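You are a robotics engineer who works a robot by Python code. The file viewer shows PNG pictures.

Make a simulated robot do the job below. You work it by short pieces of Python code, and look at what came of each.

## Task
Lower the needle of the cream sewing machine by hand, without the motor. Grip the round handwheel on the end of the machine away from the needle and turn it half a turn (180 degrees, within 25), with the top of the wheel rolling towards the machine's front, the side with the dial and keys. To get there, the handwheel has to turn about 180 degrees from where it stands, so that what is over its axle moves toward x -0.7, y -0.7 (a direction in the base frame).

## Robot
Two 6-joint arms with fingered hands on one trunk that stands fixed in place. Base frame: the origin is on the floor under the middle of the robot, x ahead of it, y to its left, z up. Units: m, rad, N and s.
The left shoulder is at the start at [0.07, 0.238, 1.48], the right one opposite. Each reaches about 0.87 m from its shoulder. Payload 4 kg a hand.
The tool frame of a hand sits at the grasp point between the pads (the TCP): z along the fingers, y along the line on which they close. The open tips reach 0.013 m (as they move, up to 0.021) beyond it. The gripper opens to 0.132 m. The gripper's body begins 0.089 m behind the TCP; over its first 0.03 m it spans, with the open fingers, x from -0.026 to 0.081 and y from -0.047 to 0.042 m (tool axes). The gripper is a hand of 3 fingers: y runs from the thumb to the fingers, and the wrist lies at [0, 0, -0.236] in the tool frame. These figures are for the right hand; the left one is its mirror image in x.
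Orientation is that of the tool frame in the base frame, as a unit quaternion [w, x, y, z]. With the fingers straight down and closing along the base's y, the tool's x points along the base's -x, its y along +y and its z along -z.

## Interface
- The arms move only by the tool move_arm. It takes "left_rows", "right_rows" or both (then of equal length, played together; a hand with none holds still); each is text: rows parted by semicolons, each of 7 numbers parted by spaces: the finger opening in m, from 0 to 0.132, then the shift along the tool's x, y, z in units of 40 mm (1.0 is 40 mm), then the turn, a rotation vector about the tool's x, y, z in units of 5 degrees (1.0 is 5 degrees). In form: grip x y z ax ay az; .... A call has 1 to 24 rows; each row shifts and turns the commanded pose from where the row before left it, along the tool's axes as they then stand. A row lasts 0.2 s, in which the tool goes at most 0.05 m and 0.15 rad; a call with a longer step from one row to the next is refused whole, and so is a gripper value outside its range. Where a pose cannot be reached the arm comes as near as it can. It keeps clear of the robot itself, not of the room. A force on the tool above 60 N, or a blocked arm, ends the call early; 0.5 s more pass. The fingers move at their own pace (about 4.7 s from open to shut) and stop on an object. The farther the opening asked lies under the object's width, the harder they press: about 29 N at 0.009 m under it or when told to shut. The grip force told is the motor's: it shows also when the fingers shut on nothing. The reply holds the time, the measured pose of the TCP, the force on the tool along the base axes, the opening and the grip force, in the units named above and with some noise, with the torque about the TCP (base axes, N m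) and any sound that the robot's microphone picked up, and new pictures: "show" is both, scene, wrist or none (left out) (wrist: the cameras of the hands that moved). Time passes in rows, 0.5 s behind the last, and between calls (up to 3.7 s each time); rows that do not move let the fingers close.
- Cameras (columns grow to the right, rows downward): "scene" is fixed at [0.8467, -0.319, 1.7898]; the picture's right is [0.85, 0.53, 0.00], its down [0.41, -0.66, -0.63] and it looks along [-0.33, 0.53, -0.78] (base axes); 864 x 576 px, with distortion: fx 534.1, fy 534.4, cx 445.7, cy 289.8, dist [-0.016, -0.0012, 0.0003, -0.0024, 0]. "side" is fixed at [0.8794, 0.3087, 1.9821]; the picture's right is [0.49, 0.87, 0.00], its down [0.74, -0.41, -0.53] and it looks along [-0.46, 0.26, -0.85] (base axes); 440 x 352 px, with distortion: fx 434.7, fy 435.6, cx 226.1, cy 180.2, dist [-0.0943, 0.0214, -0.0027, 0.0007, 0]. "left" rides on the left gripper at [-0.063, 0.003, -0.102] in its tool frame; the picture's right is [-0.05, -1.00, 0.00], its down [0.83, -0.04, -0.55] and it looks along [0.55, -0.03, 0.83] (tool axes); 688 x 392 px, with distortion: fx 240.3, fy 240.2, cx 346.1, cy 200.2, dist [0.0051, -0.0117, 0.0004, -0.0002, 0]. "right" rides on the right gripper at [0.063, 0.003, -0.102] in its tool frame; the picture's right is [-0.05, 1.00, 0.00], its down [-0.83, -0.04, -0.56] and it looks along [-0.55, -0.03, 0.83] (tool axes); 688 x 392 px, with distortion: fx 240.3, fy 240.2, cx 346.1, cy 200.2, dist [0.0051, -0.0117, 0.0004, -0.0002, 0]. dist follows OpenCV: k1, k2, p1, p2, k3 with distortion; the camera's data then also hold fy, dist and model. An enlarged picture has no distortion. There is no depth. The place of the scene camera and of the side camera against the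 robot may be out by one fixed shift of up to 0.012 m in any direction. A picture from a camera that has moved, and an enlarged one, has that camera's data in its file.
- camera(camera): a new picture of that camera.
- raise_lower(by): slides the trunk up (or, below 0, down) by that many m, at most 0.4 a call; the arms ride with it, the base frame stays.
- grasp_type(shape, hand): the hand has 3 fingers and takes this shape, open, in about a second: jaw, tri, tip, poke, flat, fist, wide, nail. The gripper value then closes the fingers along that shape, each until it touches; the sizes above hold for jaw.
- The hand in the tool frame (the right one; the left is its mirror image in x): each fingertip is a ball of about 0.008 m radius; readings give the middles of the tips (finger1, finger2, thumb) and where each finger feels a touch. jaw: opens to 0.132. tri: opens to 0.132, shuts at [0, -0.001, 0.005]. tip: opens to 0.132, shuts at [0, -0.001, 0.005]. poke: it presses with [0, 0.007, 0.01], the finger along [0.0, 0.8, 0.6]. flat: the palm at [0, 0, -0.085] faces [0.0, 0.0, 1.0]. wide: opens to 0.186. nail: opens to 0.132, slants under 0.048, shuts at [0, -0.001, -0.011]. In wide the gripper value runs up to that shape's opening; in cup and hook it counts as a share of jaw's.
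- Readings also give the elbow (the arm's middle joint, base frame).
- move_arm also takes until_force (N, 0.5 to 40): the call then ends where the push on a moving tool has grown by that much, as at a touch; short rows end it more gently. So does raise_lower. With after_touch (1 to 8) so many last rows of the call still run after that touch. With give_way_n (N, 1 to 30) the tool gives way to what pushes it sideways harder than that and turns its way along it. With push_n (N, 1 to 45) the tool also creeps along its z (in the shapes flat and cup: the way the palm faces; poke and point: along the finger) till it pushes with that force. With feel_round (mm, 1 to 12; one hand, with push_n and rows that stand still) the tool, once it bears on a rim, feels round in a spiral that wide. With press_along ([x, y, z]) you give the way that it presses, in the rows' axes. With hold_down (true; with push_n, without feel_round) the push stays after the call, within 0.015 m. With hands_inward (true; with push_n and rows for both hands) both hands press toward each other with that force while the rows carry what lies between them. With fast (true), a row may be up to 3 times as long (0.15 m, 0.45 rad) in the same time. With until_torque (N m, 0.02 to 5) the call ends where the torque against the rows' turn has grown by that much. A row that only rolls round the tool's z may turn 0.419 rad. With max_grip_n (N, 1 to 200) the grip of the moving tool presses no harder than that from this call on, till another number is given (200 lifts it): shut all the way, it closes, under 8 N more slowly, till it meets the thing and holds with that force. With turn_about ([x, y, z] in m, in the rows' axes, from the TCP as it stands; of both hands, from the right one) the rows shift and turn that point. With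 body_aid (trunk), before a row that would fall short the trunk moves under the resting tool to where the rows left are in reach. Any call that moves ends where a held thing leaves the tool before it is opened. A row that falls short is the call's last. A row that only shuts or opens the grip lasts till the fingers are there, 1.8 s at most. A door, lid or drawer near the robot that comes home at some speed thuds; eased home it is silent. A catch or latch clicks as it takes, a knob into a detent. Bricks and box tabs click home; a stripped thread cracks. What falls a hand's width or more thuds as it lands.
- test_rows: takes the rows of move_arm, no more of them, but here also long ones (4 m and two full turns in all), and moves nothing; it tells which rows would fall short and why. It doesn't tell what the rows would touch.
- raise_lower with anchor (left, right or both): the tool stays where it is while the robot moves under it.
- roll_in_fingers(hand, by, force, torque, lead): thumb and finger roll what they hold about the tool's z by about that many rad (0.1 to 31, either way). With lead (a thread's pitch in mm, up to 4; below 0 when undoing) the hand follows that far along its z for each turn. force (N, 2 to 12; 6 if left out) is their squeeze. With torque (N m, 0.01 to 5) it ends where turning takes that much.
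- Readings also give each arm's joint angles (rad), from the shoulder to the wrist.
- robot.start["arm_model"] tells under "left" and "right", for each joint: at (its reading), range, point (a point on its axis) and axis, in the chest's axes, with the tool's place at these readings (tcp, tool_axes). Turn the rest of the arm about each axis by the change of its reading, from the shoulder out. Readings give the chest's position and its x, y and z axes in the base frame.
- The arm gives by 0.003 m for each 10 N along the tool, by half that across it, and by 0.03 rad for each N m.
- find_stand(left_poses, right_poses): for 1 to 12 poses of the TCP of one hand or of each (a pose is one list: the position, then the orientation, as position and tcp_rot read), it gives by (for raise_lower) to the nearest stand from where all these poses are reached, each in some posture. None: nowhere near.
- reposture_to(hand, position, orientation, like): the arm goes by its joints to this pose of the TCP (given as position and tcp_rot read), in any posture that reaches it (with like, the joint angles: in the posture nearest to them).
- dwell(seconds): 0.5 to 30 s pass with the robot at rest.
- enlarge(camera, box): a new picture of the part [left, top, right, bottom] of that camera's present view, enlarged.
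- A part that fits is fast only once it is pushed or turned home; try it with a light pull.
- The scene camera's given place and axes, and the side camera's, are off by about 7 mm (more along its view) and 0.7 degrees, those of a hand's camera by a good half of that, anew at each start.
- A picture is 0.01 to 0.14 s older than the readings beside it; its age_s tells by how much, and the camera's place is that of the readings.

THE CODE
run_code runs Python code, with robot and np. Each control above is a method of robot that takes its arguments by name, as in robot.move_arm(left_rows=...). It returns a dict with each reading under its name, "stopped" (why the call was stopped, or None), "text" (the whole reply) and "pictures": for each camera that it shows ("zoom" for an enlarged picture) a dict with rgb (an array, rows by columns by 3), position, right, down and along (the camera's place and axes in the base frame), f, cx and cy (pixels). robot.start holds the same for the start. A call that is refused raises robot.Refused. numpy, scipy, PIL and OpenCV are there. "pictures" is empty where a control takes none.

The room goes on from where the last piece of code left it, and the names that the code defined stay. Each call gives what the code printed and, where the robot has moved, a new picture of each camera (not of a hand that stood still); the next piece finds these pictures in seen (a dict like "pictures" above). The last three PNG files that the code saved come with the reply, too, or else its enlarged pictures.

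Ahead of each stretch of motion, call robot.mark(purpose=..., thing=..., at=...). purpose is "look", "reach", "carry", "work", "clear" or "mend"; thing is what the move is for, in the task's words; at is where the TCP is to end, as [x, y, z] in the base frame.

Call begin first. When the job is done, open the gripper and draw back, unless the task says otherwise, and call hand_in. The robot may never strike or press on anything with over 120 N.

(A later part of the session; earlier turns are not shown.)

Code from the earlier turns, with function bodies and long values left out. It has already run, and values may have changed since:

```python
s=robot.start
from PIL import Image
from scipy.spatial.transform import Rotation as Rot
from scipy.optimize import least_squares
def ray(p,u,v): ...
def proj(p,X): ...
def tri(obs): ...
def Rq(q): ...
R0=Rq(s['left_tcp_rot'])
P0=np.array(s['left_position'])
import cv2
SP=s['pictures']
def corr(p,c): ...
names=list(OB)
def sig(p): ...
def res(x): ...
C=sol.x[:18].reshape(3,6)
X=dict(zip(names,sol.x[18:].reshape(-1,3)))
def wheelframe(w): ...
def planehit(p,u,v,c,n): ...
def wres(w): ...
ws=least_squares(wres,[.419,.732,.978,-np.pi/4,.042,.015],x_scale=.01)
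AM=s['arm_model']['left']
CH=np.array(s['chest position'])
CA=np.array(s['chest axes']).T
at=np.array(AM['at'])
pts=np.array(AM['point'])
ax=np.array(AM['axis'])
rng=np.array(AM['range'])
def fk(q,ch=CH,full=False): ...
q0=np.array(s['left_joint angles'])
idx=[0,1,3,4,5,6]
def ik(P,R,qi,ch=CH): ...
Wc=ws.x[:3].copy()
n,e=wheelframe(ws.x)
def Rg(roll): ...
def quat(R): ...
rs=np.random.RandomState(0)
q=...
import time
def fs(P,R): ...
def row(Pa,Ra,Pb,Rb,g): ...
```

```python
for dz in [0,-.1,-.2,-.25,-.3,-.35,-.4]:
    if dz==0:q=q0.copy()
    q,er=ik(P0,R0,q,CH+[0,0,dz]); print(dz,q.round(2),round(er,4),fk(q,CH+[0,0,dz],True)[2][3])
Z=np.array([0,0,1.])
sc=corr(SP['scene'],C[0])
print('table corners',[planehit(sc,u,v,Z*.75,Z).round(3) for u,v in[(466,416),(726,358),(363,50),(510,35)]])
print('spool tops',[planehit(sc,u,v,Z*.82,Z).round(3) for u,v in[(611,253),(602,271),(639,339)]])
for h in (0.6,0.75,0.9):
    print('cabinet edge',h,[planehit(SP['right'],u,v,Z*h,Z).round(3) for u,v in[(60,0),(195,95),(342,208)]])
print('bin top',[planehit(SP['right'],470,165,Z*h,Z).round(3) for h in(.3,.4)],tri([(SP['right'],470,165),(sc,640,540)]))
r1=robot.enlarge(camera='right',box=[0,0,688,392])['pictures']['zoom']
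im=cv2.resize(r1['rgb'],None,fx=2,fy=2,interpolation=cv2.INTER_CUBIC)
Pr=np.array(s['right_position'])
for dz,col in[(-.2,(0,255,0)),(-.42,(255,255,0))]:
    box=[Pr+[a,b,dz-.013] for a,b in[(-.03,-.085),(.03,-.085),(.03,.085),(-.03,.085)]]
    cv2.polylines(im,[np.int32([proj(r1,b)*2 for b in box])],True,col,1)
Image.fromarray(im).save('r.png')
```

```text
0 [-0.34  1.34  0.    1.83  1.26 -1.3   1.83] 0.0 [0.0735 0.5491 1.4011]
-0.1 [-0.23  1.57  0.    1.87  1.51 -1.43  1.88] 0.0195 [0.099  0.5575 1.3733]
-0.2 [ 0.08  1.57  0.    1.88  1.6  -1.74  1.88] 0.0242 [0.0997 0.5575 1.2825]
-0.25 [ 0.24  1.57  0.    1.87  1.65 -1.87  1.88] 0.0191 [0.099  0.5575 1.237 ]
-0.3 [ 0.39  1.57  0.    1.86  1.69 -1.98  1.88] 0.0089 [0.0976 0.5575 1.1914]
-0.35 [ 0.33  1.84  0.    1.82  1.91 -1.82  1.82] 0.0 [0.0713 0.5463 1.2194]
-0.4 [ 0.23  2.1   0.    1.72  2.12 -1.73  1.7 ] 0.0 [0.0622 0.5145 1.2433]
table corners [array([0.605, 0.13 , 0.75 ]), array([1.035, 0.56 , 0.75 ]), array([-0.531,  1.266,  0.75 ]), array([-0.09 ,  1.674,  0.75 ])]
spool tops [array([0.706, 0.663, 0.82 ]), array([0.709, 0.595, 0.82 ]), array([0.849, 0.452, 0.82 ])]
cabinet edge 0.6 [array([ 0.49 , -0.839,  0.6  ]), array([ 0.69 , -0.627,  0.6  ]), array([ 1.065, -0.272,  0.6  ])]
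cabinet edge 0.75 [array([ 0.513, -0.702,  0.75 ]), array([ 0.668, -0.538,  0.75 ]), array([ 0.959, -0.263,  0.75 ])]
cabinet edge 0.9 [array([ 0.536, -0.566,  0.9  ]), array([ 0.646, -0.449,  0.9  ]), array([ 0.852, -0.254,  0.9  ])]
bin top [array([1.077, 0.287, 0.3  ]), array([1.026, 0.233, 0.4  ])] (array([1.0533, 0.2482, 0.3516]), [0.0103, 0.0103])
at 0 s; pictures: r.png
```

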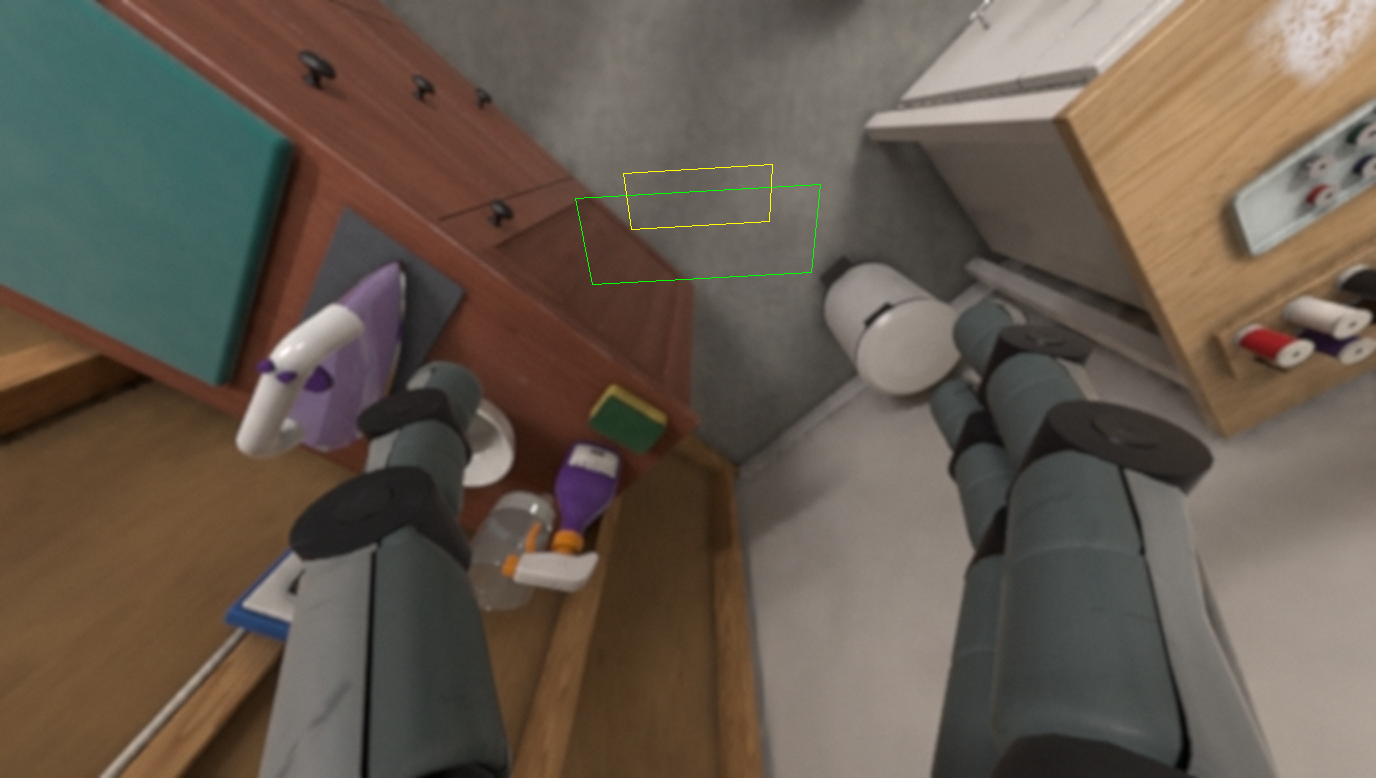

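```python
from scipy.spatial.transform import Slerp
ROLL0=210
Ppre=Wc+n*0.05; Rpre=Rg(ROLL0)
def interp(Pa,Ra,Pb,Rb,t,tr=None):
    tr=t if tr is None else tr
    return Pa+(Pb-Pa)*t, Ra@Rot.from_rotvec(tr*Rot.from_matrix(Ra.T@Rb).as_rotvec()).as_matrix()
off=P0-fk(q0)[0]; print(off, np.degrees(np.linalg.norm(Rot.from_matrix(R0.T@Rpre).as_rotvec())))
def sim(segs,verbose=False):
    q=q0.copy();P,R,dz=P0,R0,0;worst=0;Q=[]
    for Pb,Rb,dzb,N in segs:
        for t in np.linspace(0,1,N+1)[1:]:
            p,r=interp(P,R,Pb,Rb,t); d=dz+(dzb-dz)*t
            q,er=ik(p,r,q,CH+off+[0,0,d]); worst=max(worst,er);Q.append(q)
            if verbose: print(round(d,2),p.round(3),q.round(2),round(er,4),fk(q,CH+off+[0,0,d],True)[2][[3,5]].round(2).tolist())
        P,R,dz=Pb,Rb,dzb
    Q=np.array(Q); return round(worst,4),'q4min',Q[:,3].min().round(2),'|q6|max',np.abs(Q[:,5]).max().round(2),'step',np.abs(np.diff(Q,axis=0)).max().round(2),Q[-1].round(2)
for tp,tr in [(.3,.3),(.4,.4),(.5,.5),(.6,.4),(.6,.3),(.4,.5),(.3,.5),(.3,.6),(.5,.4),(.7,.2),(.5,.2)]:
    P1,R1=interp(P0,R0,Ppre,Rpre,tp,tr)
    print(tp,tr,sim([(P1,R1,0,6),(P1,R1,-.39,8),(Ppre,Rpre,-.39,8)]))
```

```text
[ 0.0036  0.0021 -0.0014] 111.77549994574845
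0.3 0.3 (np.float64(0.057), 'q4min', np.float64(0.88), '|q6|max', np.float64(2.01), 'step', np.float64(0.83), array([-1.15,  2.57,  0.  ,  1.04,  1.54, -1.78,  0.18]))
0.4 0.4 (np.float64(0.1068), 'q4min', np.float64(0.03), '|q6|max', np.float64(2.01), 'step', np.float64(0.31), array([ 1.34,  0.49,  0.  ,  0.03, -1.41, -1.88, -0.35]))
0.5 0.5 (np.float64(0.086), 'q4min', np.float64(0.03), '|q6|max', np.float64(2.01), 'step', np.float64(0.55), array([ 1.34,  0.49,  0.  ,  0.03, -1.41, -1.88, -0.35]))
0.6 0.4 (np.float64(0.064), 'q4min', np.float64(0.03), '|q6|max', np.float64(2.01), 'step', np.float64(0.56), array([ 1.34,  0.49,  0.  ,  0.03, -1.41, -1.88, -0.35]))
0.6 0.3 (np.float64(0.0632), 'q4min', np.float64(0.03), '|q6|max', np.float64(2.01), 'step', np.float64(0.36), array([ 1.34,  0.49,  0.  ,  0.03, -1.41, -1.88, -0.35]))
0.4 0.5 (np.float64(0.1073), 'q4min', np.float64(0.03), '|q6|max', np.float64(2.01), 'step', np.float64(0.32), array([ 1.34,  0.49,  0.  ,  0.03, -1.41, -1.88, -0.35]))
0.3 0.5 (np.float64(0.1284), 'q4min', np.float64(0.03), '|q6|max', np.float64(2.01), 'step', np.float64(0.58), array([ 1.34,  0.49,  0.  ,  0.03, -1.41, -1.88, -0.35]))
0.3 0.6 (np.float64(0.1279), 'q4min', np.float64(0.03), '|q6|max', np.float64(2.01), 'step', np.float64(0.74), array([ 1.34,  0.49,  0.  ,  0.03, -1.41, -1.88, -0.35]))
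0.5 0.4 (np.float64(0.0855), 'q4min', np.float64(0.03), '|q6|max', np.float64(2.01), 'step', np.float64(0.36), array([ 1.34,  0.49,  0.  ,  0.03, -1.41, -1.88, -0.35]))
0.7 0.2 (np.float64(0.074), 'q4min', np.float64(0.49), '|q6|max', np.float64(2.01), 'step', np.float64(1.19), array([-1.15,  2.57,  0.  ,  1.04,  1.54, -1.78,  0.18]))
0.5 0.2 (np.float64(0.0459), 'q4min', np.float64(0.64), '|q6|max', np.float64(2.01), 'step', np.float64(0.81), array([-1.15,  2.57,  0.  ,  1.04,  1.54, -1.78,  0.18]))
at 0 s; pictures: none, as the robot has not moved
```

```python
qf,_=ik(Ppre,Rpre,np.array([.95,.6,0,.7,-1.3,-1.9,-.6]),CH+off+[0,0,-.39]);print(qf,_)
for t in np.linspace(0,1,11):
    q=q0+(qf-q0)*t; p,r,J=fk(q,CH+off,True); print(round(t,1),p.round(3),'z',r[:,2].round(2),'a,b',round((p-Wc)@n,3),round((p-Wc)@e,3))
print()
for t in np.linspace(0,1,11):
    p,r=interp(P0,R0,Ppre,Rpre,t); line=[]
    for dz in np.arange(0,-.46,-.05):
        q,er=ik(p,r,q0+(qf-q0)*t,CH+off+[0,0,dz])
        line.append(f'{q[1]:.2f}/{q[3]:.2f}/{q[5]:.2f}' if er<1e-3 else '       -       ')
    print(round(t,1),' | '.join(line))
```

```text
[ 1.0272  0.5129  0.      0.5906 -1.3513 -1.9281 -0.6331] 9.361210551781388e-11
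0.0 [0.372 0.499 1.071] z [ 0. -0. -1.] a,b 0.14 -0.196
0.1 [0.412 0.586 1.09 ] z [ 0.1   0.22 -0.97] a,b 0.107 -0.106
0.2 [0.432 0.665 1.115] z [ 0.12  0.43 -0.9 ] a,b 0.065 -0.037
0.3 [0.434 0.729 1.141] z [ 0.07  0.6  -0.8 ] a,b 0.021 0.01
0.4 [0.425 0.775 1.165] z [-0.03  0.72 -0.7 ] a,b -0.018 0.036
0.5 [0.412 0.801 1.187] z [-0.17  0.78 -0.6 ] a,b -0.046 0.046
0.6 [0.402 0.808 1.208] z [-0.32  0.81 -0.5 ] a,b -0.058 0.043
0.7 [0.399 0.799 1.233] z [-0.46  0.8  -0.39] a,b -0.054 0.035
0.8 [0.406 0.777 1.266] z [-0.57  0.78 -0.27] a,b -0.033 0.024
0.9 [0.423 0.743 1.309] z [-0.65  0.74 -0.14] a,b 0.003 0.013
1.0 [0.447 0.701 1.363] z [-0.7   0.71 -0.  ] a,b 0.05 -0.0

0.0 1.41/1.85/-1.23 |        -        |        -        |        -        |        -        |        -        |        -        | 1.81/1.83/-1.86 | 2.09/1.73/-1.74 | 2.26/1.61/-1.74
0.1 0.99/1.64/-1.77 | 1.13/1.72/-1.79 | 1.27/1.78/-1.80 | 1.42/1.81/-1.80 | 1.69/1.81/-1.66 | 1.81/1.79/-1.68 | 1.96/1.75/-1.68 | 2.10/1.68/-1.70 | 2.23/1.58/-1.73 | 2.35/1.46/-1.79
0.2 0.79/1.42/-1.99 |        -        |        -        |        -        |        -        | 2.14/1.62/-1.51 | 2.19/1.58/-1.60 | 2.26/1.52/-1.69 | 2.34/1.43/-1.77 | 2.42/1.32/-1.86
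0.3        -        |        -        |        -        |        -        |        -        | 2.31/1.44/-1.51 | 2.33/1.42/-1.62 | 2.37/1.37/-1.72 | 2.42/1.29/-1.82 | 2.48/1.18/-1.92
0.4 0.55/0.81/-1.99 |        -        |        -        |        -        |        -        |        -        | 2.43/1.25/-1.67 | 2.45/1.21/-1.77 | 2.48/1.15/-1.87 | 2.53/1.05/-1.97
0.5        -        | 0.51/0.59/-1.99 |        -        |        -        |        -        |        -        | 2.51/1.08/-1.73 | 2.51/1.07/-1.82 | 2.53/1.01/-1.91 | 2.56/0.92/-2.01
0.6        -        |        -        |        -        |        -        |        -        |        -        |        -        |        -        |        -        |        -       
0.7        -        |        -        |        -        |        -        |        -        |        -        |        -        |        -        |        -        |        -       
0.8        -        |        -        |        -        |        -        |        -        |        -        |        -        |        -        |        -        |        -       
0.9        -        |        -        |        -        |        -        |        -        |        -        |        -        |        -        |        -        |        -       
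1.0        -        |        -        |        -        |        -        |        -        |        -        |        -        | 0.49/0.42/-1.90 | 0.52/0.62/-1.93 | 0.53/0.70/-1.93
at 0 s; pictures: none, as the robot has not moved
```

```python
axn=ax/np.maximum(np.linalg.norm(ax,axis=1,keepdims=True),1e-9)
K=[np.array([[0,-a[2],a[1]],[a[2],0,-a[0]],[-a[1],a[0],0]]) for a in axn];K2=[k@k for k in K]
TC=np.array(AM['tcp']);TA=Rot.from_matrix(np.array(AM['tool_axes']).T).as_matrix();I3=np.eye(3)
def fkj(q,ch):
    R=CA;t=ch;A=[];B=[]
    for i in idx:
        A.append(R@axn[i]);B.append(R@pts[i]+t)
        d=q[i]-at[i];Ri=I3+np.sin(d)*K[i]+(1-np.cos(d))*K2[i]
        t=R@(pts[i]-Ri@pts[i])+t;R=R@Ri
    P=R@TC+t;A=np.array(A);B=np.array(B)
    return P,R@TA,np.vstack([np.cross(A,P-B).T,A.T]),B
def ikf(P,R,q,ch):
    q=q.copy()
    for it in range(15):
        p,r,J,B=fkj(q,ch);E=R@r.T
        er=np.r_[P-p,0.5*np.array([E[2,1]-E[1,2],E[0,2]-E[2,0],E[1,0]-E[0,1]])]
        if np.linalg.norm(er)<2e-4:break
        dq=np.linalg.solve(J.T@J+1e-5*np.eye(6),J.T@er);m=np.abs(dq).max()
        q[idx]+=dq*min(1,.3/m)
    return q,np.linalg.norm(er)
def follow(path,q):
    Q=[q]
    for p,r,d in path:
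        q,er=ikf(p,r,q,CH+off+[0,0,d])
        if er>1e-3 or (q[idx]<rng[idx,0]+.05).any() or (q[idx]>rng[idx,1]-.05).any(): return None
        Q.append(q)
    return np.array(Q)
def seg(Pa,Ra,da,Pb,Rb,db,N):
    w=Rot.from_matrix(Ra.T@Rb).as_rotvec();T=np.linspace(0,1,N+1)[1:];M=Rot.from_rotvec(T[:,None]*w).as_matrix()
    return [(Pa+(Pb-Pa)*t,Ra@m,da+(db-da)*t) for t,m in zip(T,M)]
def Rmid(yaw,pitch,roll):
    return Rot.from_rotvec(Z*np.radians(yaw)).as_matrix()@Rot.from_rotvec(-e*np.radians(pitch)).as_matrix()@Rg(roll)
print(Rmid(0,30,180)[:,2])
DZ=-.39;out=[];t0=time.time()
import itertools
for (a,b,zz),yaw,pitch in itertools.product([(.11,-.13,1.04),(.095,-.1,1.02),(.08,-.06,1.0),(.08,-.02,.99),(.1,-.06,.975),(.07,0,.975),(.12,-.12,.98)],[-15,-30,-45,-60,-75,-90],[0,10,20,30,40,50,60]):
    P1=Wc+n*a+e*b;P1[2]=zz;best=None
    for roll in (150,180,210):
        R1=Rmid(yaw,pitch,roll)
        Q=follow(seg(P0,R0,0,P1,R1,0,10)+seg(P1,R1,0,P1,R1,DZ,8)+seg(P1,R1,DZ,Ppre,Rpre,DZ,10),q0)
        if Q is None: continue
        ang=np.degrees(Rot.from_matrix(R0.T@R1).magnitude()+Rot.from_matrix(R1.T@Rpre).magnitude())
        out.append((round(float(np.abs(np.diff(Q,axis=0)).sum()),2),a,b,zz,yaw,pitch,roll,round(float(ang)),float(np.abs(Q[:19,5]).max().round(2)),float(np.abs(Q[:,5]).max().round(2)),float(np.abs(Q[:,5]).min().round(2)),float(Q[:,3].min().round(2)),float(np.abs(np.diff(Q,axis=0)).max().round(2))))
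print(len(out),time.time()-t0)
for o in sorted(out)[:30]:print(o)
```

```text
[-0.6099  0.6148 -0.5   ]
17 7.36761474609375
(15.69, 0.07, 0, 0.975, -45, 20, 150, 159, 1.89, 1.94, 1.14, 0.59, 0.38)
(15.9, 0.07, 0, 0.975, -45, 20, 180, 162, 1.89, 1.93, 1.14, 0.59, 0.44)
(16.01, 0.08, -0.02, 0.99, -45, 10, 150, 168, 1.87, 1.93, 1.22, 0.59, 0.42)
(16.14, 0.08, -0.02, 0.99, -45, 10, 180, 167, 1.95, 1.95, 1.22, 0.59, 0.48)
(16.4, 0.08, -0.06, 1.0, -45, 0, 150, 178, 1.92, 1.93, 1.22, 0.59, 0.44)
(16.62, 0.07, 0, 0.975, -45, 20, 210, 181, 1.95, 1.95, 1.14, 0.59, 0.49)
(18.2, 0.1, -0.06, 0.975, -60, 10, 180, 189, 1.91, 1.93, 1.1, 0.59, 0.46)
(18.4, 0.1, -0.06, 0.975, -60, 0, 150, 195, 1.85, 1.93, 1.16, 0.59, 0.42)
(18.51, 0.1, -0.06, 0.975, -60, 0, 180, 196, 1.94, 1.94, 1.16, 0.59, 0.5)
(18.78, 0.08, -0.02, 0.99, -60, 10, 150, 185, 1.81, 1.93, 1.05, 0.59, 0.47)
(19.12, 0.08, -0.02, 0.99, -60, 10, 180, 189, 1.9, 1.93, 1.05, 0.59, 0.46)
(19.13, 0.08, -0.02, 0.99, -60, 0, 150, 195, 1.84, 1.93, 1.1, 0.59, 0.41)
(19.18, 0.07, 0, 0.975, -60, 10, 150, 185, 1.79, 1.93, 0.97, 0.59, 0.39)
(19.22, 0.08, -0.02, 0.99, -60, 0, 180, 196, 1.93, 1.93, 1.1, 0.59, 0.5)
(19.37, 0.07, 0, 0.975, -60, 10, 180, 189, 1.88, 1.93, 0.97, 0.59, 0.46)
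(21.34, 0.07, 0, 0.975, -60, 0, 150, 195, 1.81, 1.93, 1.07, 0.2, 0.68)
(21.35, 0.07, 0, 0.975, -60, 0, 180, 196, 1.91, 1.93, 1.07, 0.2, 0.67)
at 0 s; pictures: none, as the robot has not moved
```

```python
G=0.104
def handpts(g):
    h=g/2+.008;L=[]
    for x,sg in[(.012,1),(-.012,1),(0,-1)]:
        L+=[(x,sg*h,.012,.009),(x,sg*(h+.004),-.015,.012),(x,sg*(h),-.04,.013),(x,sg*.04,-.07,.014)]
    L+=[(0,0,-.11,.047),(-.063,0,-.105,.025),(0,0,-.17,.045),(0,0,-.236,.06)]
    return np.array(L)
def clear(P,R,g):
    H=handpts(g);Xw=P+H[:,:3]@R.T-Wc;A=np.stack([Xw@n,Xw@e,Xw[:,2]],1)
    def box(lo,hi): return np.linalg.norm(np.maximum(0,np.maximum(np.array(lo)-A,A-np.array(hi))),axis=1)
    d=np.minimum(box([-.42,-.085,-.22],[-.022,.07,.11]),box([-.42,-.1,-.23],[0,.1,-.12]))
    dw=np.hypot(np.maximum(0,A[:,0]-.007),np.maximum(0,np.hypot(A[:,1],A[:,2])-.039))
    return float((np.minimum(np.minimum(d,dw),A[:,2]+Wc[2]-.8)-H[:,3]).min())
out=[];t0=time.time()
for a,b,zz,yaw,pitch,roll in itertools.product([.085,.1],[-.03,0,.03],[.975,1.0,1.03],[-35,-42,-50],[0,10,20,28],[120,140,160,180]):
    P1=Wc+n*a+e*b;P1[2]=zz;R1=Rmid(yaw,pitch,roll)
    path=seg(P0,R0,0,P1,R1,0,10)+seg(P1,R1,0,P1,R1,DZ,8)+seg(P1,R1,DZ,Ppre,Rpre,DZ,10)
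    Q=follow(path,q0)
    if Q is None: continue
    cl=min(clear(p,r,G) for p,r,d in path)
    out.append((round(float(np.abs(np.diff(Q,axis=0)).sum()),2),a,b,zz,yaw,pitch,roll,round(cl,3),float(np.abs(Q[:19,5]).max().round(2)),float(np.abs(Q[:,5]).max().round(2)),float(Q[:19,3].min().round(2)),float(Q[1:,1].max().round(2)),float(np.abs(np.diff(Q,axis=0)).max().round(2))))
print(len(out),time.time()-t0)
for o in [o for o in sorted(out) if o[7]>.02 and o[8]<1.9][:25]:print(o)
```

```text
279 10.895405769348145
(13.4, 0.1, 0.03, 1.03, -50, 28, 120, 0.028, 1.88, 1.95, 1.02, 1.14, 0.31)
(13.41, 0.1, 0.03, 1.03, -50, 28, 140, 0.027, 1.88, 1.93, 1.02, 1.11, 0.35)
(13.54, 0.085, 0.03, 1.03, -50, 28, 120, 0.025, 1.88, 1.96, 1.05, 1.16, 0.3)
(13.56, 0.085, 0.03, 1.03, -50, 28, 140, 0.022, 1.88, 1.94, 1.05, 1.13, 0.34)
(13.6, 0.1, 0.03, 1.03, -50, 28, 160, 0.026, 1.88, 1.93, 1.02, 1.09, 0.39)
(13.98, 0.1, 0.03, 1.03, -50, 28, 180, 0.025, 1.88, 1.93, 1.02, 1.06, 0.43)
(13.99, 0.1, 0.03, 1.03, -42, 20, 140, 0.028, 1.84, 1.93, 0.71, 1.09, 0.39)
(14.01, 0.1, 0.03, 1.03, -42, 20, 160, 0.028, 1.89, 1.93, 0.71, 1.06, 0.43)
(14.03, 0.085, 0.03, 1.03, -42, 20, 140, 0.024, 1.83, 1.93, 0.75, 1.1, 0.38)
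(14.04, 0.1, 0.03, 1.03, -42, 20, 120, 0.028, 1.82, 1.93, 0.71, 1.12, 0.35)
(14.06, 0.085, 0.03, 1.03, -42, 20, 120, 0.026, 1.83, 1.93, 0.75, 1.13, 0.34)
(14.06, 0.085, 0.03, 1.03, -42, 20, 160, 0.021, 1.88, 1.93, 0.75, 1.07, 0.42)
(14.12, 0.1, 0.03, 1.0, -42, 28, 140, 0.028, 1.88, 1.93, 0.65, 1.09, 0.37)
(14.14, 0.1, 0.03, 1.03, -50, 20, 140, 0.026, 1.81, 1.93, 0.93, 1.1, 0.38)
(14.15, 0.085, 0.03, 1.0, -42, 28, 140, 0.024, 1.89, 1.93, 0.69, 1.1, 0.36)
(14.15, 0.1, 0.03, 1.0, -42, 28, 160, 0.026, 1.88, 1.93, 0.65, 1.07, 0.41)
(14.15, 0.1, 0.03, 1.03, -50, 20, 120, 0.028, 1.8, 1.93, 0.93, 1.13, 0.33)
(14.17, 0.1, 0.03, 1.0, -50, 28, 140, 0.026, 1.85, 1.93, 0.87, 1.1, 0.35)
(14.18, 0.085, 0.03, 1.0, -42, 28, 160, 0.021, 1.89, 1.93, 0.69, 1.08, 0.4)
(14.19, 0.1, 0.03, 1.0, -50, 28, 120, 0.027, 1.85, 1.95, 0.87, 1.13, 0.31)
(14.19, 0.1, 0.03, 1.0, -42, 28, 120, 0.028, 1.88, 1.95, 0.65, 1.12, 0.33)
(14.21, 0.085, 0.03, 1.0, -42, 28, 120, 0.026, 1.89, 1.95, 0.69, 1.13, 0.32)
(14.26, 0.1, 0.03, 1.03, -50, 20, 160, 0.025, 1.87, 1.93, 0.93, 1.07, 0.42)
(14.28, 0.085, 0.03, 1.03, -50, 20, 120, 0.023, 1.81, 1.93, 0.95, 1.14, 0.32)
(14.29, 0.1, 0.03, 1.0, -50, 28, 160, 0.024, 1.85, 1.93, 0.87, 1.08, 0.39)
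at 0 s; pictures: none, as the robot has not moved
```

```python
P1=Wc+n*.1+e*.02;P1[2]=1.02;R1=Rmid(-47,22,150)
path=seg(P0,R0,0,P1,R1,0,10)+seg(P1,R1,0,P1,R1,DZ,8)+seg(P1,R1,DZ,Ppre,Rpre,DZ,10)
Q=follow(path,q0)
for (p,r,d),q in zip(path,Q[1:]):
    _,_,J,B=fkj(q,CH+off+[0,0,d]);print(round(d,2),p.round(3),q.round(2),round(clear(p,r,G),3),'sv',np.linalg.svd(J)[1][-1].round(3),'elbow',B[2].round(2),'wrist',B[4].round(2))
def ease(N):
    v=np.minimum(1,np.minimum(np.arange(N)+.6,N-np.arange(N)-.4)/2.6);return np.cumsum(v)/v.sum()
def rows_to(Pa,Ra,Pb,Rb,N,ga,gb=None):
    gb=ga if gb is None else gb;L=[];p,r=Pa,Ra
    for t in ease(N):
        p2,r2=interp(Pa,Ra,Pb,Rb,t);L.append(row(p,r,p2,r2,gb));p,r=p2,r2
    return '; '.join(L)
rows1=rows_to(P0,R0,P1,R1,16,G)
print(rows1);print(robot.test_rows(left_rows=rows1)['text'])
```

```text
0.0 [0.384 0.517 1.066] [-0.13  1.08  0.    1.78  0.97 -1.61  1.66] 0.108 sv 0.068 elbow [0.08 0.52 1.33] wrist [0.4  0.49 1.3 ]
0.0 [0.397 0.535 1.061] [ 0.    0.91  0.    1.71  0.69 -1.77  1.45] 0.103 sv 0.091 elbow [0.1  0.49 1.28] wrist [0.42 0.48 1.29]
0.0 [0.409 0.553 1.056] [ 0.09  0.78  0.    1.63  0.44 -1.84  1.25] 0.101 sv 0.107 elbow [0.12 0.47 1.26] wrist [0.44 0.47 1.28]
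0.0 [0.422 0.571 1.051] [ 0.15  0.69  0.    1.55  0.2  -1.83  1.07] 0.1 sv 0.119 elbow [0.14 0.44 1.24] wrist [0.46 0.46 1.26]
0.0 [0.434 0.589 1.046] [ 0.2   0.61  0.    1.47 -0.02 -1.78  0.92] 0.096 sv 0.127 elbow [0.15 0.42 1.23] wrist [0.47 0.46 1.24]
0.0 [0.447 0.607 1.04 ] [ 0.23  0.55  0.    1.38 -0.2  -1.7   0.8 ] 0.096 sv 0.128 elbow [0.17 0.41 1.22] wrist [0.48 0.45 1.22]
0.0 [0.459 0.626 1.035] [ 0.26  0.5   0.    1.28 -0.37 -1.59  0.71] 0.098 sv 0.124 elbow [0.17 0.39 1.21] wrist [0.49 0.45 1.19]
0.0 [0.472 0.644 1.03 ] [ 0.29  0.47  0.    1.18 -0.52 -1.46  0.66] 0.076 sv 0.114 elbow [0.18 0.38 1.21] wrist [0.49 0.45 1.16]
0.0 [0.484 0.662 1.025] [ 0.32  0.44  0.    1.05 -0.68 -1.33  0.64] 0.058 sv 0.102 elbow [0.19 0.38 1.21] wrist [0.49 0.45 1.14]
0.0 [0.497 0.68  1.02 ] [ 0.36  0.42  0.    0.9  -0.84 -1.2   0.66] 0.046 sv 0.084 elbow [0.2  0.37 1.22] wrist [0.49 0.46 1.11]
-0.05 [0.497 0.68  1.02 ] [ 0.3   0.48  0.    1.13 -0.74 -1.31  0.53] 0.046 sv 0.108 elbow [0.19 0.39 1.17] wrist [0.49 0.46 1.11]
-0.1 [0.497 0.68  1.02 ] [ 0.27  0.53  0.    1.29 -0.66 -1.42  0.42] 0.046 sv 0.122 elbow [0.18 0.4  1.12] wrist [0.49 0.46 1.11]
-0.15 [0.497 0.68  1.02 ] [ 0.28  0.59  0.    1.42 -0.6  -1.52  0.33] 0.046 sv 0.128 elbow [0.18 0.42 1.08] wrist [0.49 0.46 1.11]
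-0.2 [0.497 0.68  1.02 ] [ 0.3   0.65  0.    1.52 -0.54 -1.61  0.25] 0.046 sv 0.128 elbow [0.18 0.43 1.05] wrist [0.49 0.46 1.11]
-0.24 [0.497 0.68  1.02 ] [ 0.35  0.7   0.    1.6  -0.49 -1.69  0.17] 0.046 sv 0.122 elbow [0.19 0.45 1.02] wrist [0.49 0.46 1.11]
-0.29 [0.497 0.68  1.02 ] [ 0.42  0.74  0.    1.65 -0.46 -1.76  0.08] 0.046 sv 0.115 elbow [0.2  0.46 0.98] wrist [0.49 0.46 1.11]
-0.34 [0.497 0.68  1.02 ] [ 0.51  0.77  0.    1.67 -0.46 -1.81 -0.02] 0.046 sv 0.11 elbow [0.21 0.46 0.95] wrist [0.49 0.46 1.11]
-0.39 [0.497 0.68  1.02 ] [ 0.63  0.77  0.    1.67 -0.48 -1.85 -0.13] 0.046 sv 0.109 elbow [0.23 0.46 0.92] wrist [0.49 0.46 1.11]
-0.39 [0.492 0.682 1.015] [ 0.68  0.72  0.    1.6  -0.59 -1.88 -0.24] 0.041 sv 0.119 elbow [0.25 0.45 0.92] wrist [0.5  0.46 1.1 ]
-0.39 [0.487 0.684 1.011] [ 0.72  0.67  0.    1.52 -0.69 -1.89 -0.33] 0.036 sv 0.124 elbow [0.26 0.44 0.92] wrist [0.52 0.47 1.1 ]
-0.39 [0.482 0.686 1.006] [ 0.76  0.63  0.    1.43 -0.79 -1.9  -0.41] 0.033 sv 0.126 elbow [0.27 0.43 0.92] wrist [0.54 0.47 1.09]
-0.39 [0.477 0.688 1.001] [ 0.79  0.6   0.    1.34 -0.88 -1.91 -0.48] 0.03 sv 0.123 elbow [0.28 0.42 0.92] wrist [0.55 0.48 1.08]
-0.39 [0.472 0.69  0.997] [ 0.82  0.58  0.    1.24 -0.97 -1.91 -0.53] 0.028 sv 0.117 elbow [0.29 0.41 0.93] wrist [0.57 0.49 1.07]
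-0.39 [0.467 0.692 0.992] [ 0.86  0.56  0.    1.14 -1.06 -1.92 -0.57] 0.027 sv 0.108 elbow [0.3  0.41 0.93] wrist [0.58 0.49 1.05]
-0.39 [0.462 0.695 0.987] [ 0.89  0.54  0.    1.03 -1.13 -1.92 -0.61] 0.027 sv 0.097 elbow [0.31 0.4  0.94] wrist [0.59 0.5  1.03]
-0.39 [0.457 0.697 0.983] [ 0.92  0.53  0.    0.9  -1.21 -1.92 -0.63] 0.028 sv 0.084 elbow [0.31 0.4  0.95] wrist [0.6  0.51 1.02]
-0.39 [0.452 0.699 0.978] [ 0.97  0.52  0.    0.76 -1.28 -1.93 -0.64] 0.028 sv 0.069 elbow [0.32 0.4  0.96] wrist [0.61 0.52 0.99]
-0.39 [0.447 0.701 0.973] [ 1.03  0.51  0.    0.59 -1.35 -1.93 -0.63] 0.028 sv 0.049 elbow [0.33 0.4  0.97] wrist [0.61 0.53 0.97]
0.1040 -0.0528 0.0760 0.0214 -0.2100 0.1155 0.1834; 0.1040 -0.1382 0.2038 0.0593 -0.5600 0.3079 0.4890; 0.1040 -0.2131 0.3355 0.1068 -0.9101 0.5003 0.7947; 0.1040 -0.1947 0.3404 0.1248 -0.9101 0.5003 0.7947; 0.1040 -0.1768 0.3427 0.1438 -0.9101 0.5003 0.7947; 0.1040 -0.1598 0.3421 0.1637 -0.9101 0.5003 0.7947; 0.1040 -0.1437 0.3388 0.1841 -0.9101 0.5003 0.7947; 0.1040 -0.1289 0.3328 0.2049 -0.9101 0.5003 0.7947; 0.1040 -0.1155 0.3242 0.2257 -0.9101 0.5003 0.7947; 0.1040 -0.1037 0.3130 0.2462 -0.9101 0.5003 0.7947; 0.1040 -0.0936 0.2995 0.2662 -0.9101 0.5003 0.7947; 0.1040 -0.0854 0.2838 0.2855 -0.9101 0.5003 0.7947; 0.1040 -0.0792 0.2661 0.3038 -0.9101 0.5003 0.7947; 0.1040 -0.0751 0.2466 0.3208 -0.9101 0.5003 0.7947; 0.1040 -0.0450 0.1389 0.2070 -0.5600 0.3079 0.4890; 0.1040 -0.0168 0.0489 0.0796 -0.2100 0.1155 0.1834
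every row is in reach
left fingertips at the last pose, as now bent (base frame): [[0.565, 0.69, 1.045], [0.553, 0.699, 1.064], [0.429, 0.671, 0.985]]
at 0 s; pictures: scene, side
```

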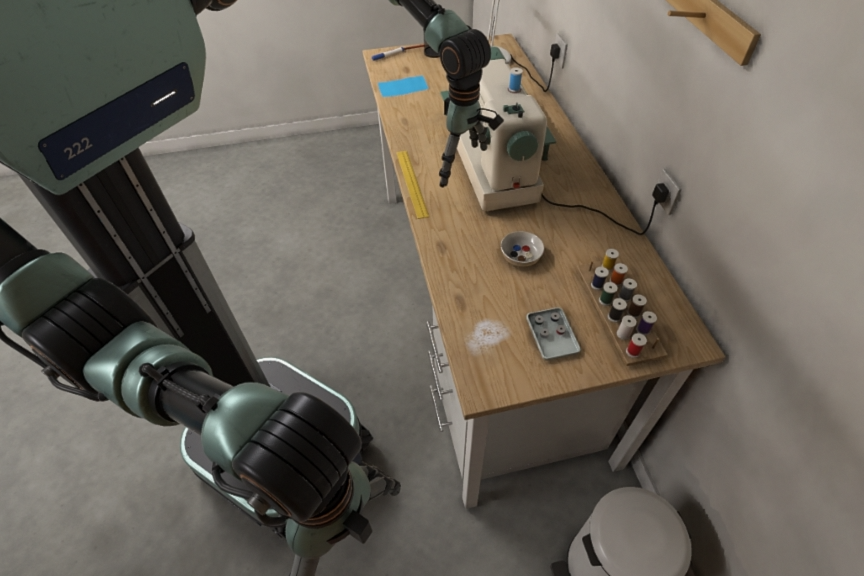

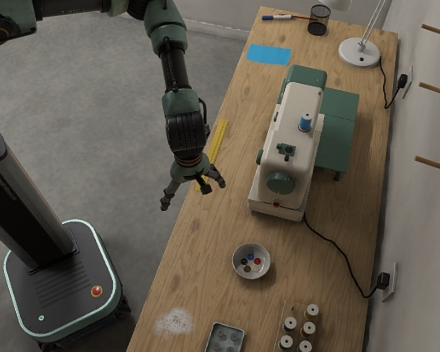

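```python
base_side=robot.enlarge(camera='side',box=[220,55,380,230])['pictures']['zoom']
base_head=robot.enlarge(camera='side',box=[265,58,340,118])['pictures']['zoom']
robot.mark(purpose='reach',thing='handwheel of the sewing machine',at=[float(v) for v in Wc+n*.005])
r=robot.move_arm(left_rows=rows1);print(r['text'])
rA=r
```

```text
clock: 4.4
left_position: [0.4924, 0.6796, 1.0233]
left_tcp_rot: [-0.27, 0.429, 0.711, 0.487]
left_ft_force: [0.1, -0.5, -0.4]
left_moment: [-0.04, 0.0, -0.03]
left_opening: 0.1016
left_finger_force: 0.1
left_shape: jaw
left_fingertips: [[-0.0118, 0.0604, 0.0043], [0.0122, 0.0597, 0.005], [-0.0003, -0.0605, 0.0036]]
left_joint angles: [0.333, 0.435, 0.0, 0.953, -0.817, -1.216, 0.641]
left_elbow: [0.1943, 0.372, 1.2132]
right_position: [0.656, -0.2363, 1.161]
right_tcp_rot: [-0.001, 0.0, 1.0, -0.001]
right_ft_force: [-0.1, 0.2, 0.3]
right_moment: [-0.02, -0.02, 0.01]
right_opening: 0.1318
right_finger_force: 0.1
right_shape: jaw
right_fingertips: [[0.0122, 0.0738, 0.0052], [-0.0121, 0.0736, 0.0045], [0.0002, -0.0749, 0.0045]]
right_joint angles: [0.942, 0.0, 0.0, 0.99, -0.002, -1.93, -1.571]
right_elbow: [0.3478, -0.2372, 1.3167]
left joints allow a turn about the tool's z of: [3.665, -2.269]
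trunk travel left (down, up): [-0.925, 0.015]
chest position: [0.0048, 0.001, 1.4785]
chest axes: [[1.0, 0.0, -0.003], [0.0, 1.0, -0.0008], [0.003, 0.0008, 1.0]]
at 4 s; pictures: scene, left, side, 051_zoom.png, 052_zoom.png
```

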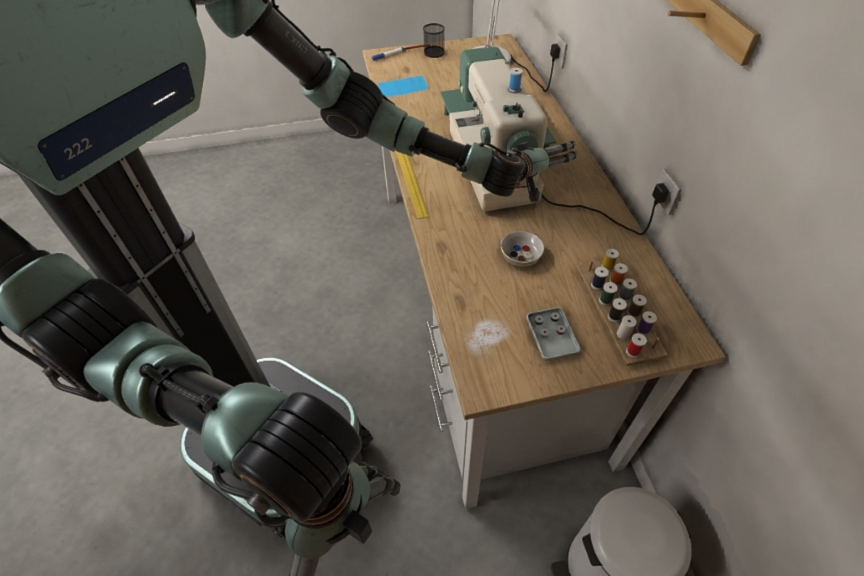

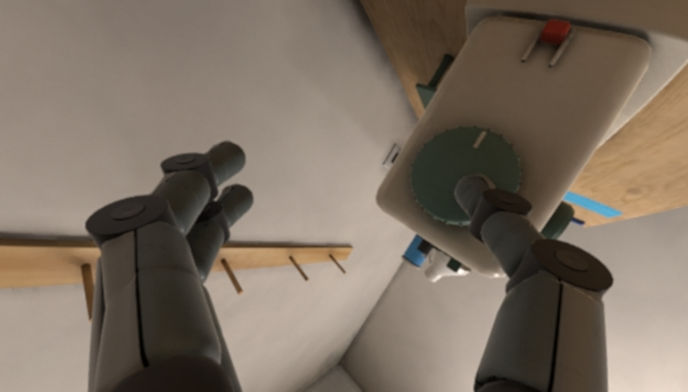

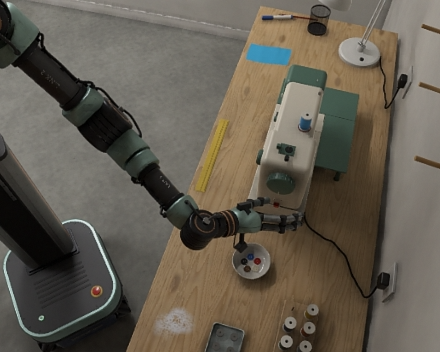

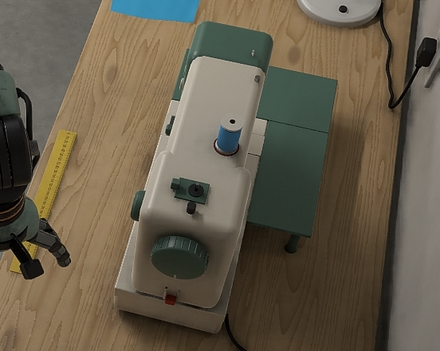

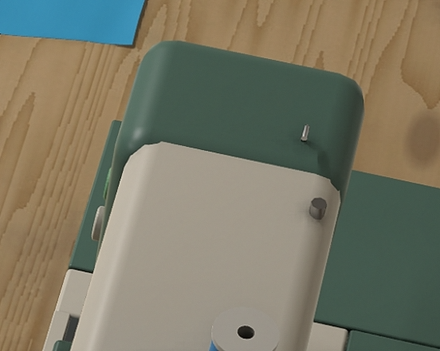

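```python
a1=robot.enlarge(camera='left',box=[380,10,620,240]);print(a1['text'][:200]);a1=a1['pictures']['zoom']
a2=robot.enlarge(camera='left',box=[400,115,535,235])['pictures']['zoom']
base_sc=robot.enlarge(camera='scene',box=[430,40,580,220])['pictures']['zoom']
base_needle=robot.enlarge(camera='scene',box=[440,70,520,135])['pictures']['zoom']
def save(z,name,k=2,g=0.7,marks=()):
    im=cv2.resize(z['rgb'],None,fx=k,fy=k,interpolation=cv2.INTER_CUBIC);im=(255*(im/255.)**g).astype(np.uint8)
    for uv in marks: cv2.circle(im,(int(round((uv[0]+.5)*k-.5)),int(round((uv[1]+.5)*k-.5))),1,(255,0,0),-1)
    Image.fromarray(im).save(name)
def ring(c,rad): return [c+rad*(e*np.cos(t)+Z*np.sin(t)) for t in np.linspace(0,2*np.pi,48,endpoint=False)]
save(a1,'a1.png',marks=[proj(corr(a1,C[2]),X[k]) for k in names[:5]])
save(a2,'a2.png',marks=proj(corr(a2,C[2]),ring(Wc,.039)))
save(base_needle,'a3.png',k=1)
r=robot.raise_lower(by=DZ,anchor='left');print(r['text']);rB=r
```

```text
1.63 times; it has an f, cx and cy of its own
clock: 10.8
left_position: [0.4922, 0.6794, 1.0234]
left_tcp_rot: [-0.269, 0.43, 0.711, 0.488]
left_ft_force: [-0.3, 0.5, -0.7]
left_moment: [0.0, -0.01, -0.01]
left_opening: 0.1016
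left_finger_force: 0.2
left_shape: jaw
left_fingertips: [[-0.0118, 0.0604, 0.0043], [0.0122, 0.0597, 0.005], [-0.0003, -0.0605, 0.0036]]
left_joint angles: [0.628, 0.785, 0.0, 1.688, -0.457, -1.869, -0.129]
left_elbow: [0.2305, 0.4642, 0.9242]
right_position: [0.6563, -0.238, 0.7707]
right_tcp_rot: [-0.001, 0.0, 1.0, -0.001]
right_ft_force: [-0.1, 0.7, -0.2]
right_moment: [0.02, 0.02, 0.01]
right_opening: 0.1318
right_finger_force: 0.0
right_shape: jaw
right_fingertips: [[0.0122, 0.0738, 0.0052], [-0.0121, 0.0736, 0.0045], [0.0002, -0.0749, 0.0045]]
right_joint angles: [0.944, 0.0, 0.0, 0.981, -0.002, -1.925, -1.571]
right_elbow: [0.3447, -0.2355, 0.9264]
trunk travel left (down, up): [-0.535, 0.405]
chest position: [0.0046, 0.0013, 1.0897]
chest axes: [[1.0, 0.0, -0.0032], [0.0, 1.0, -0.001], [0.0032, 0.001, 1.0]]
at 11 s; pictures: scene, right, side, a1.png, a2.png, a3.png
```

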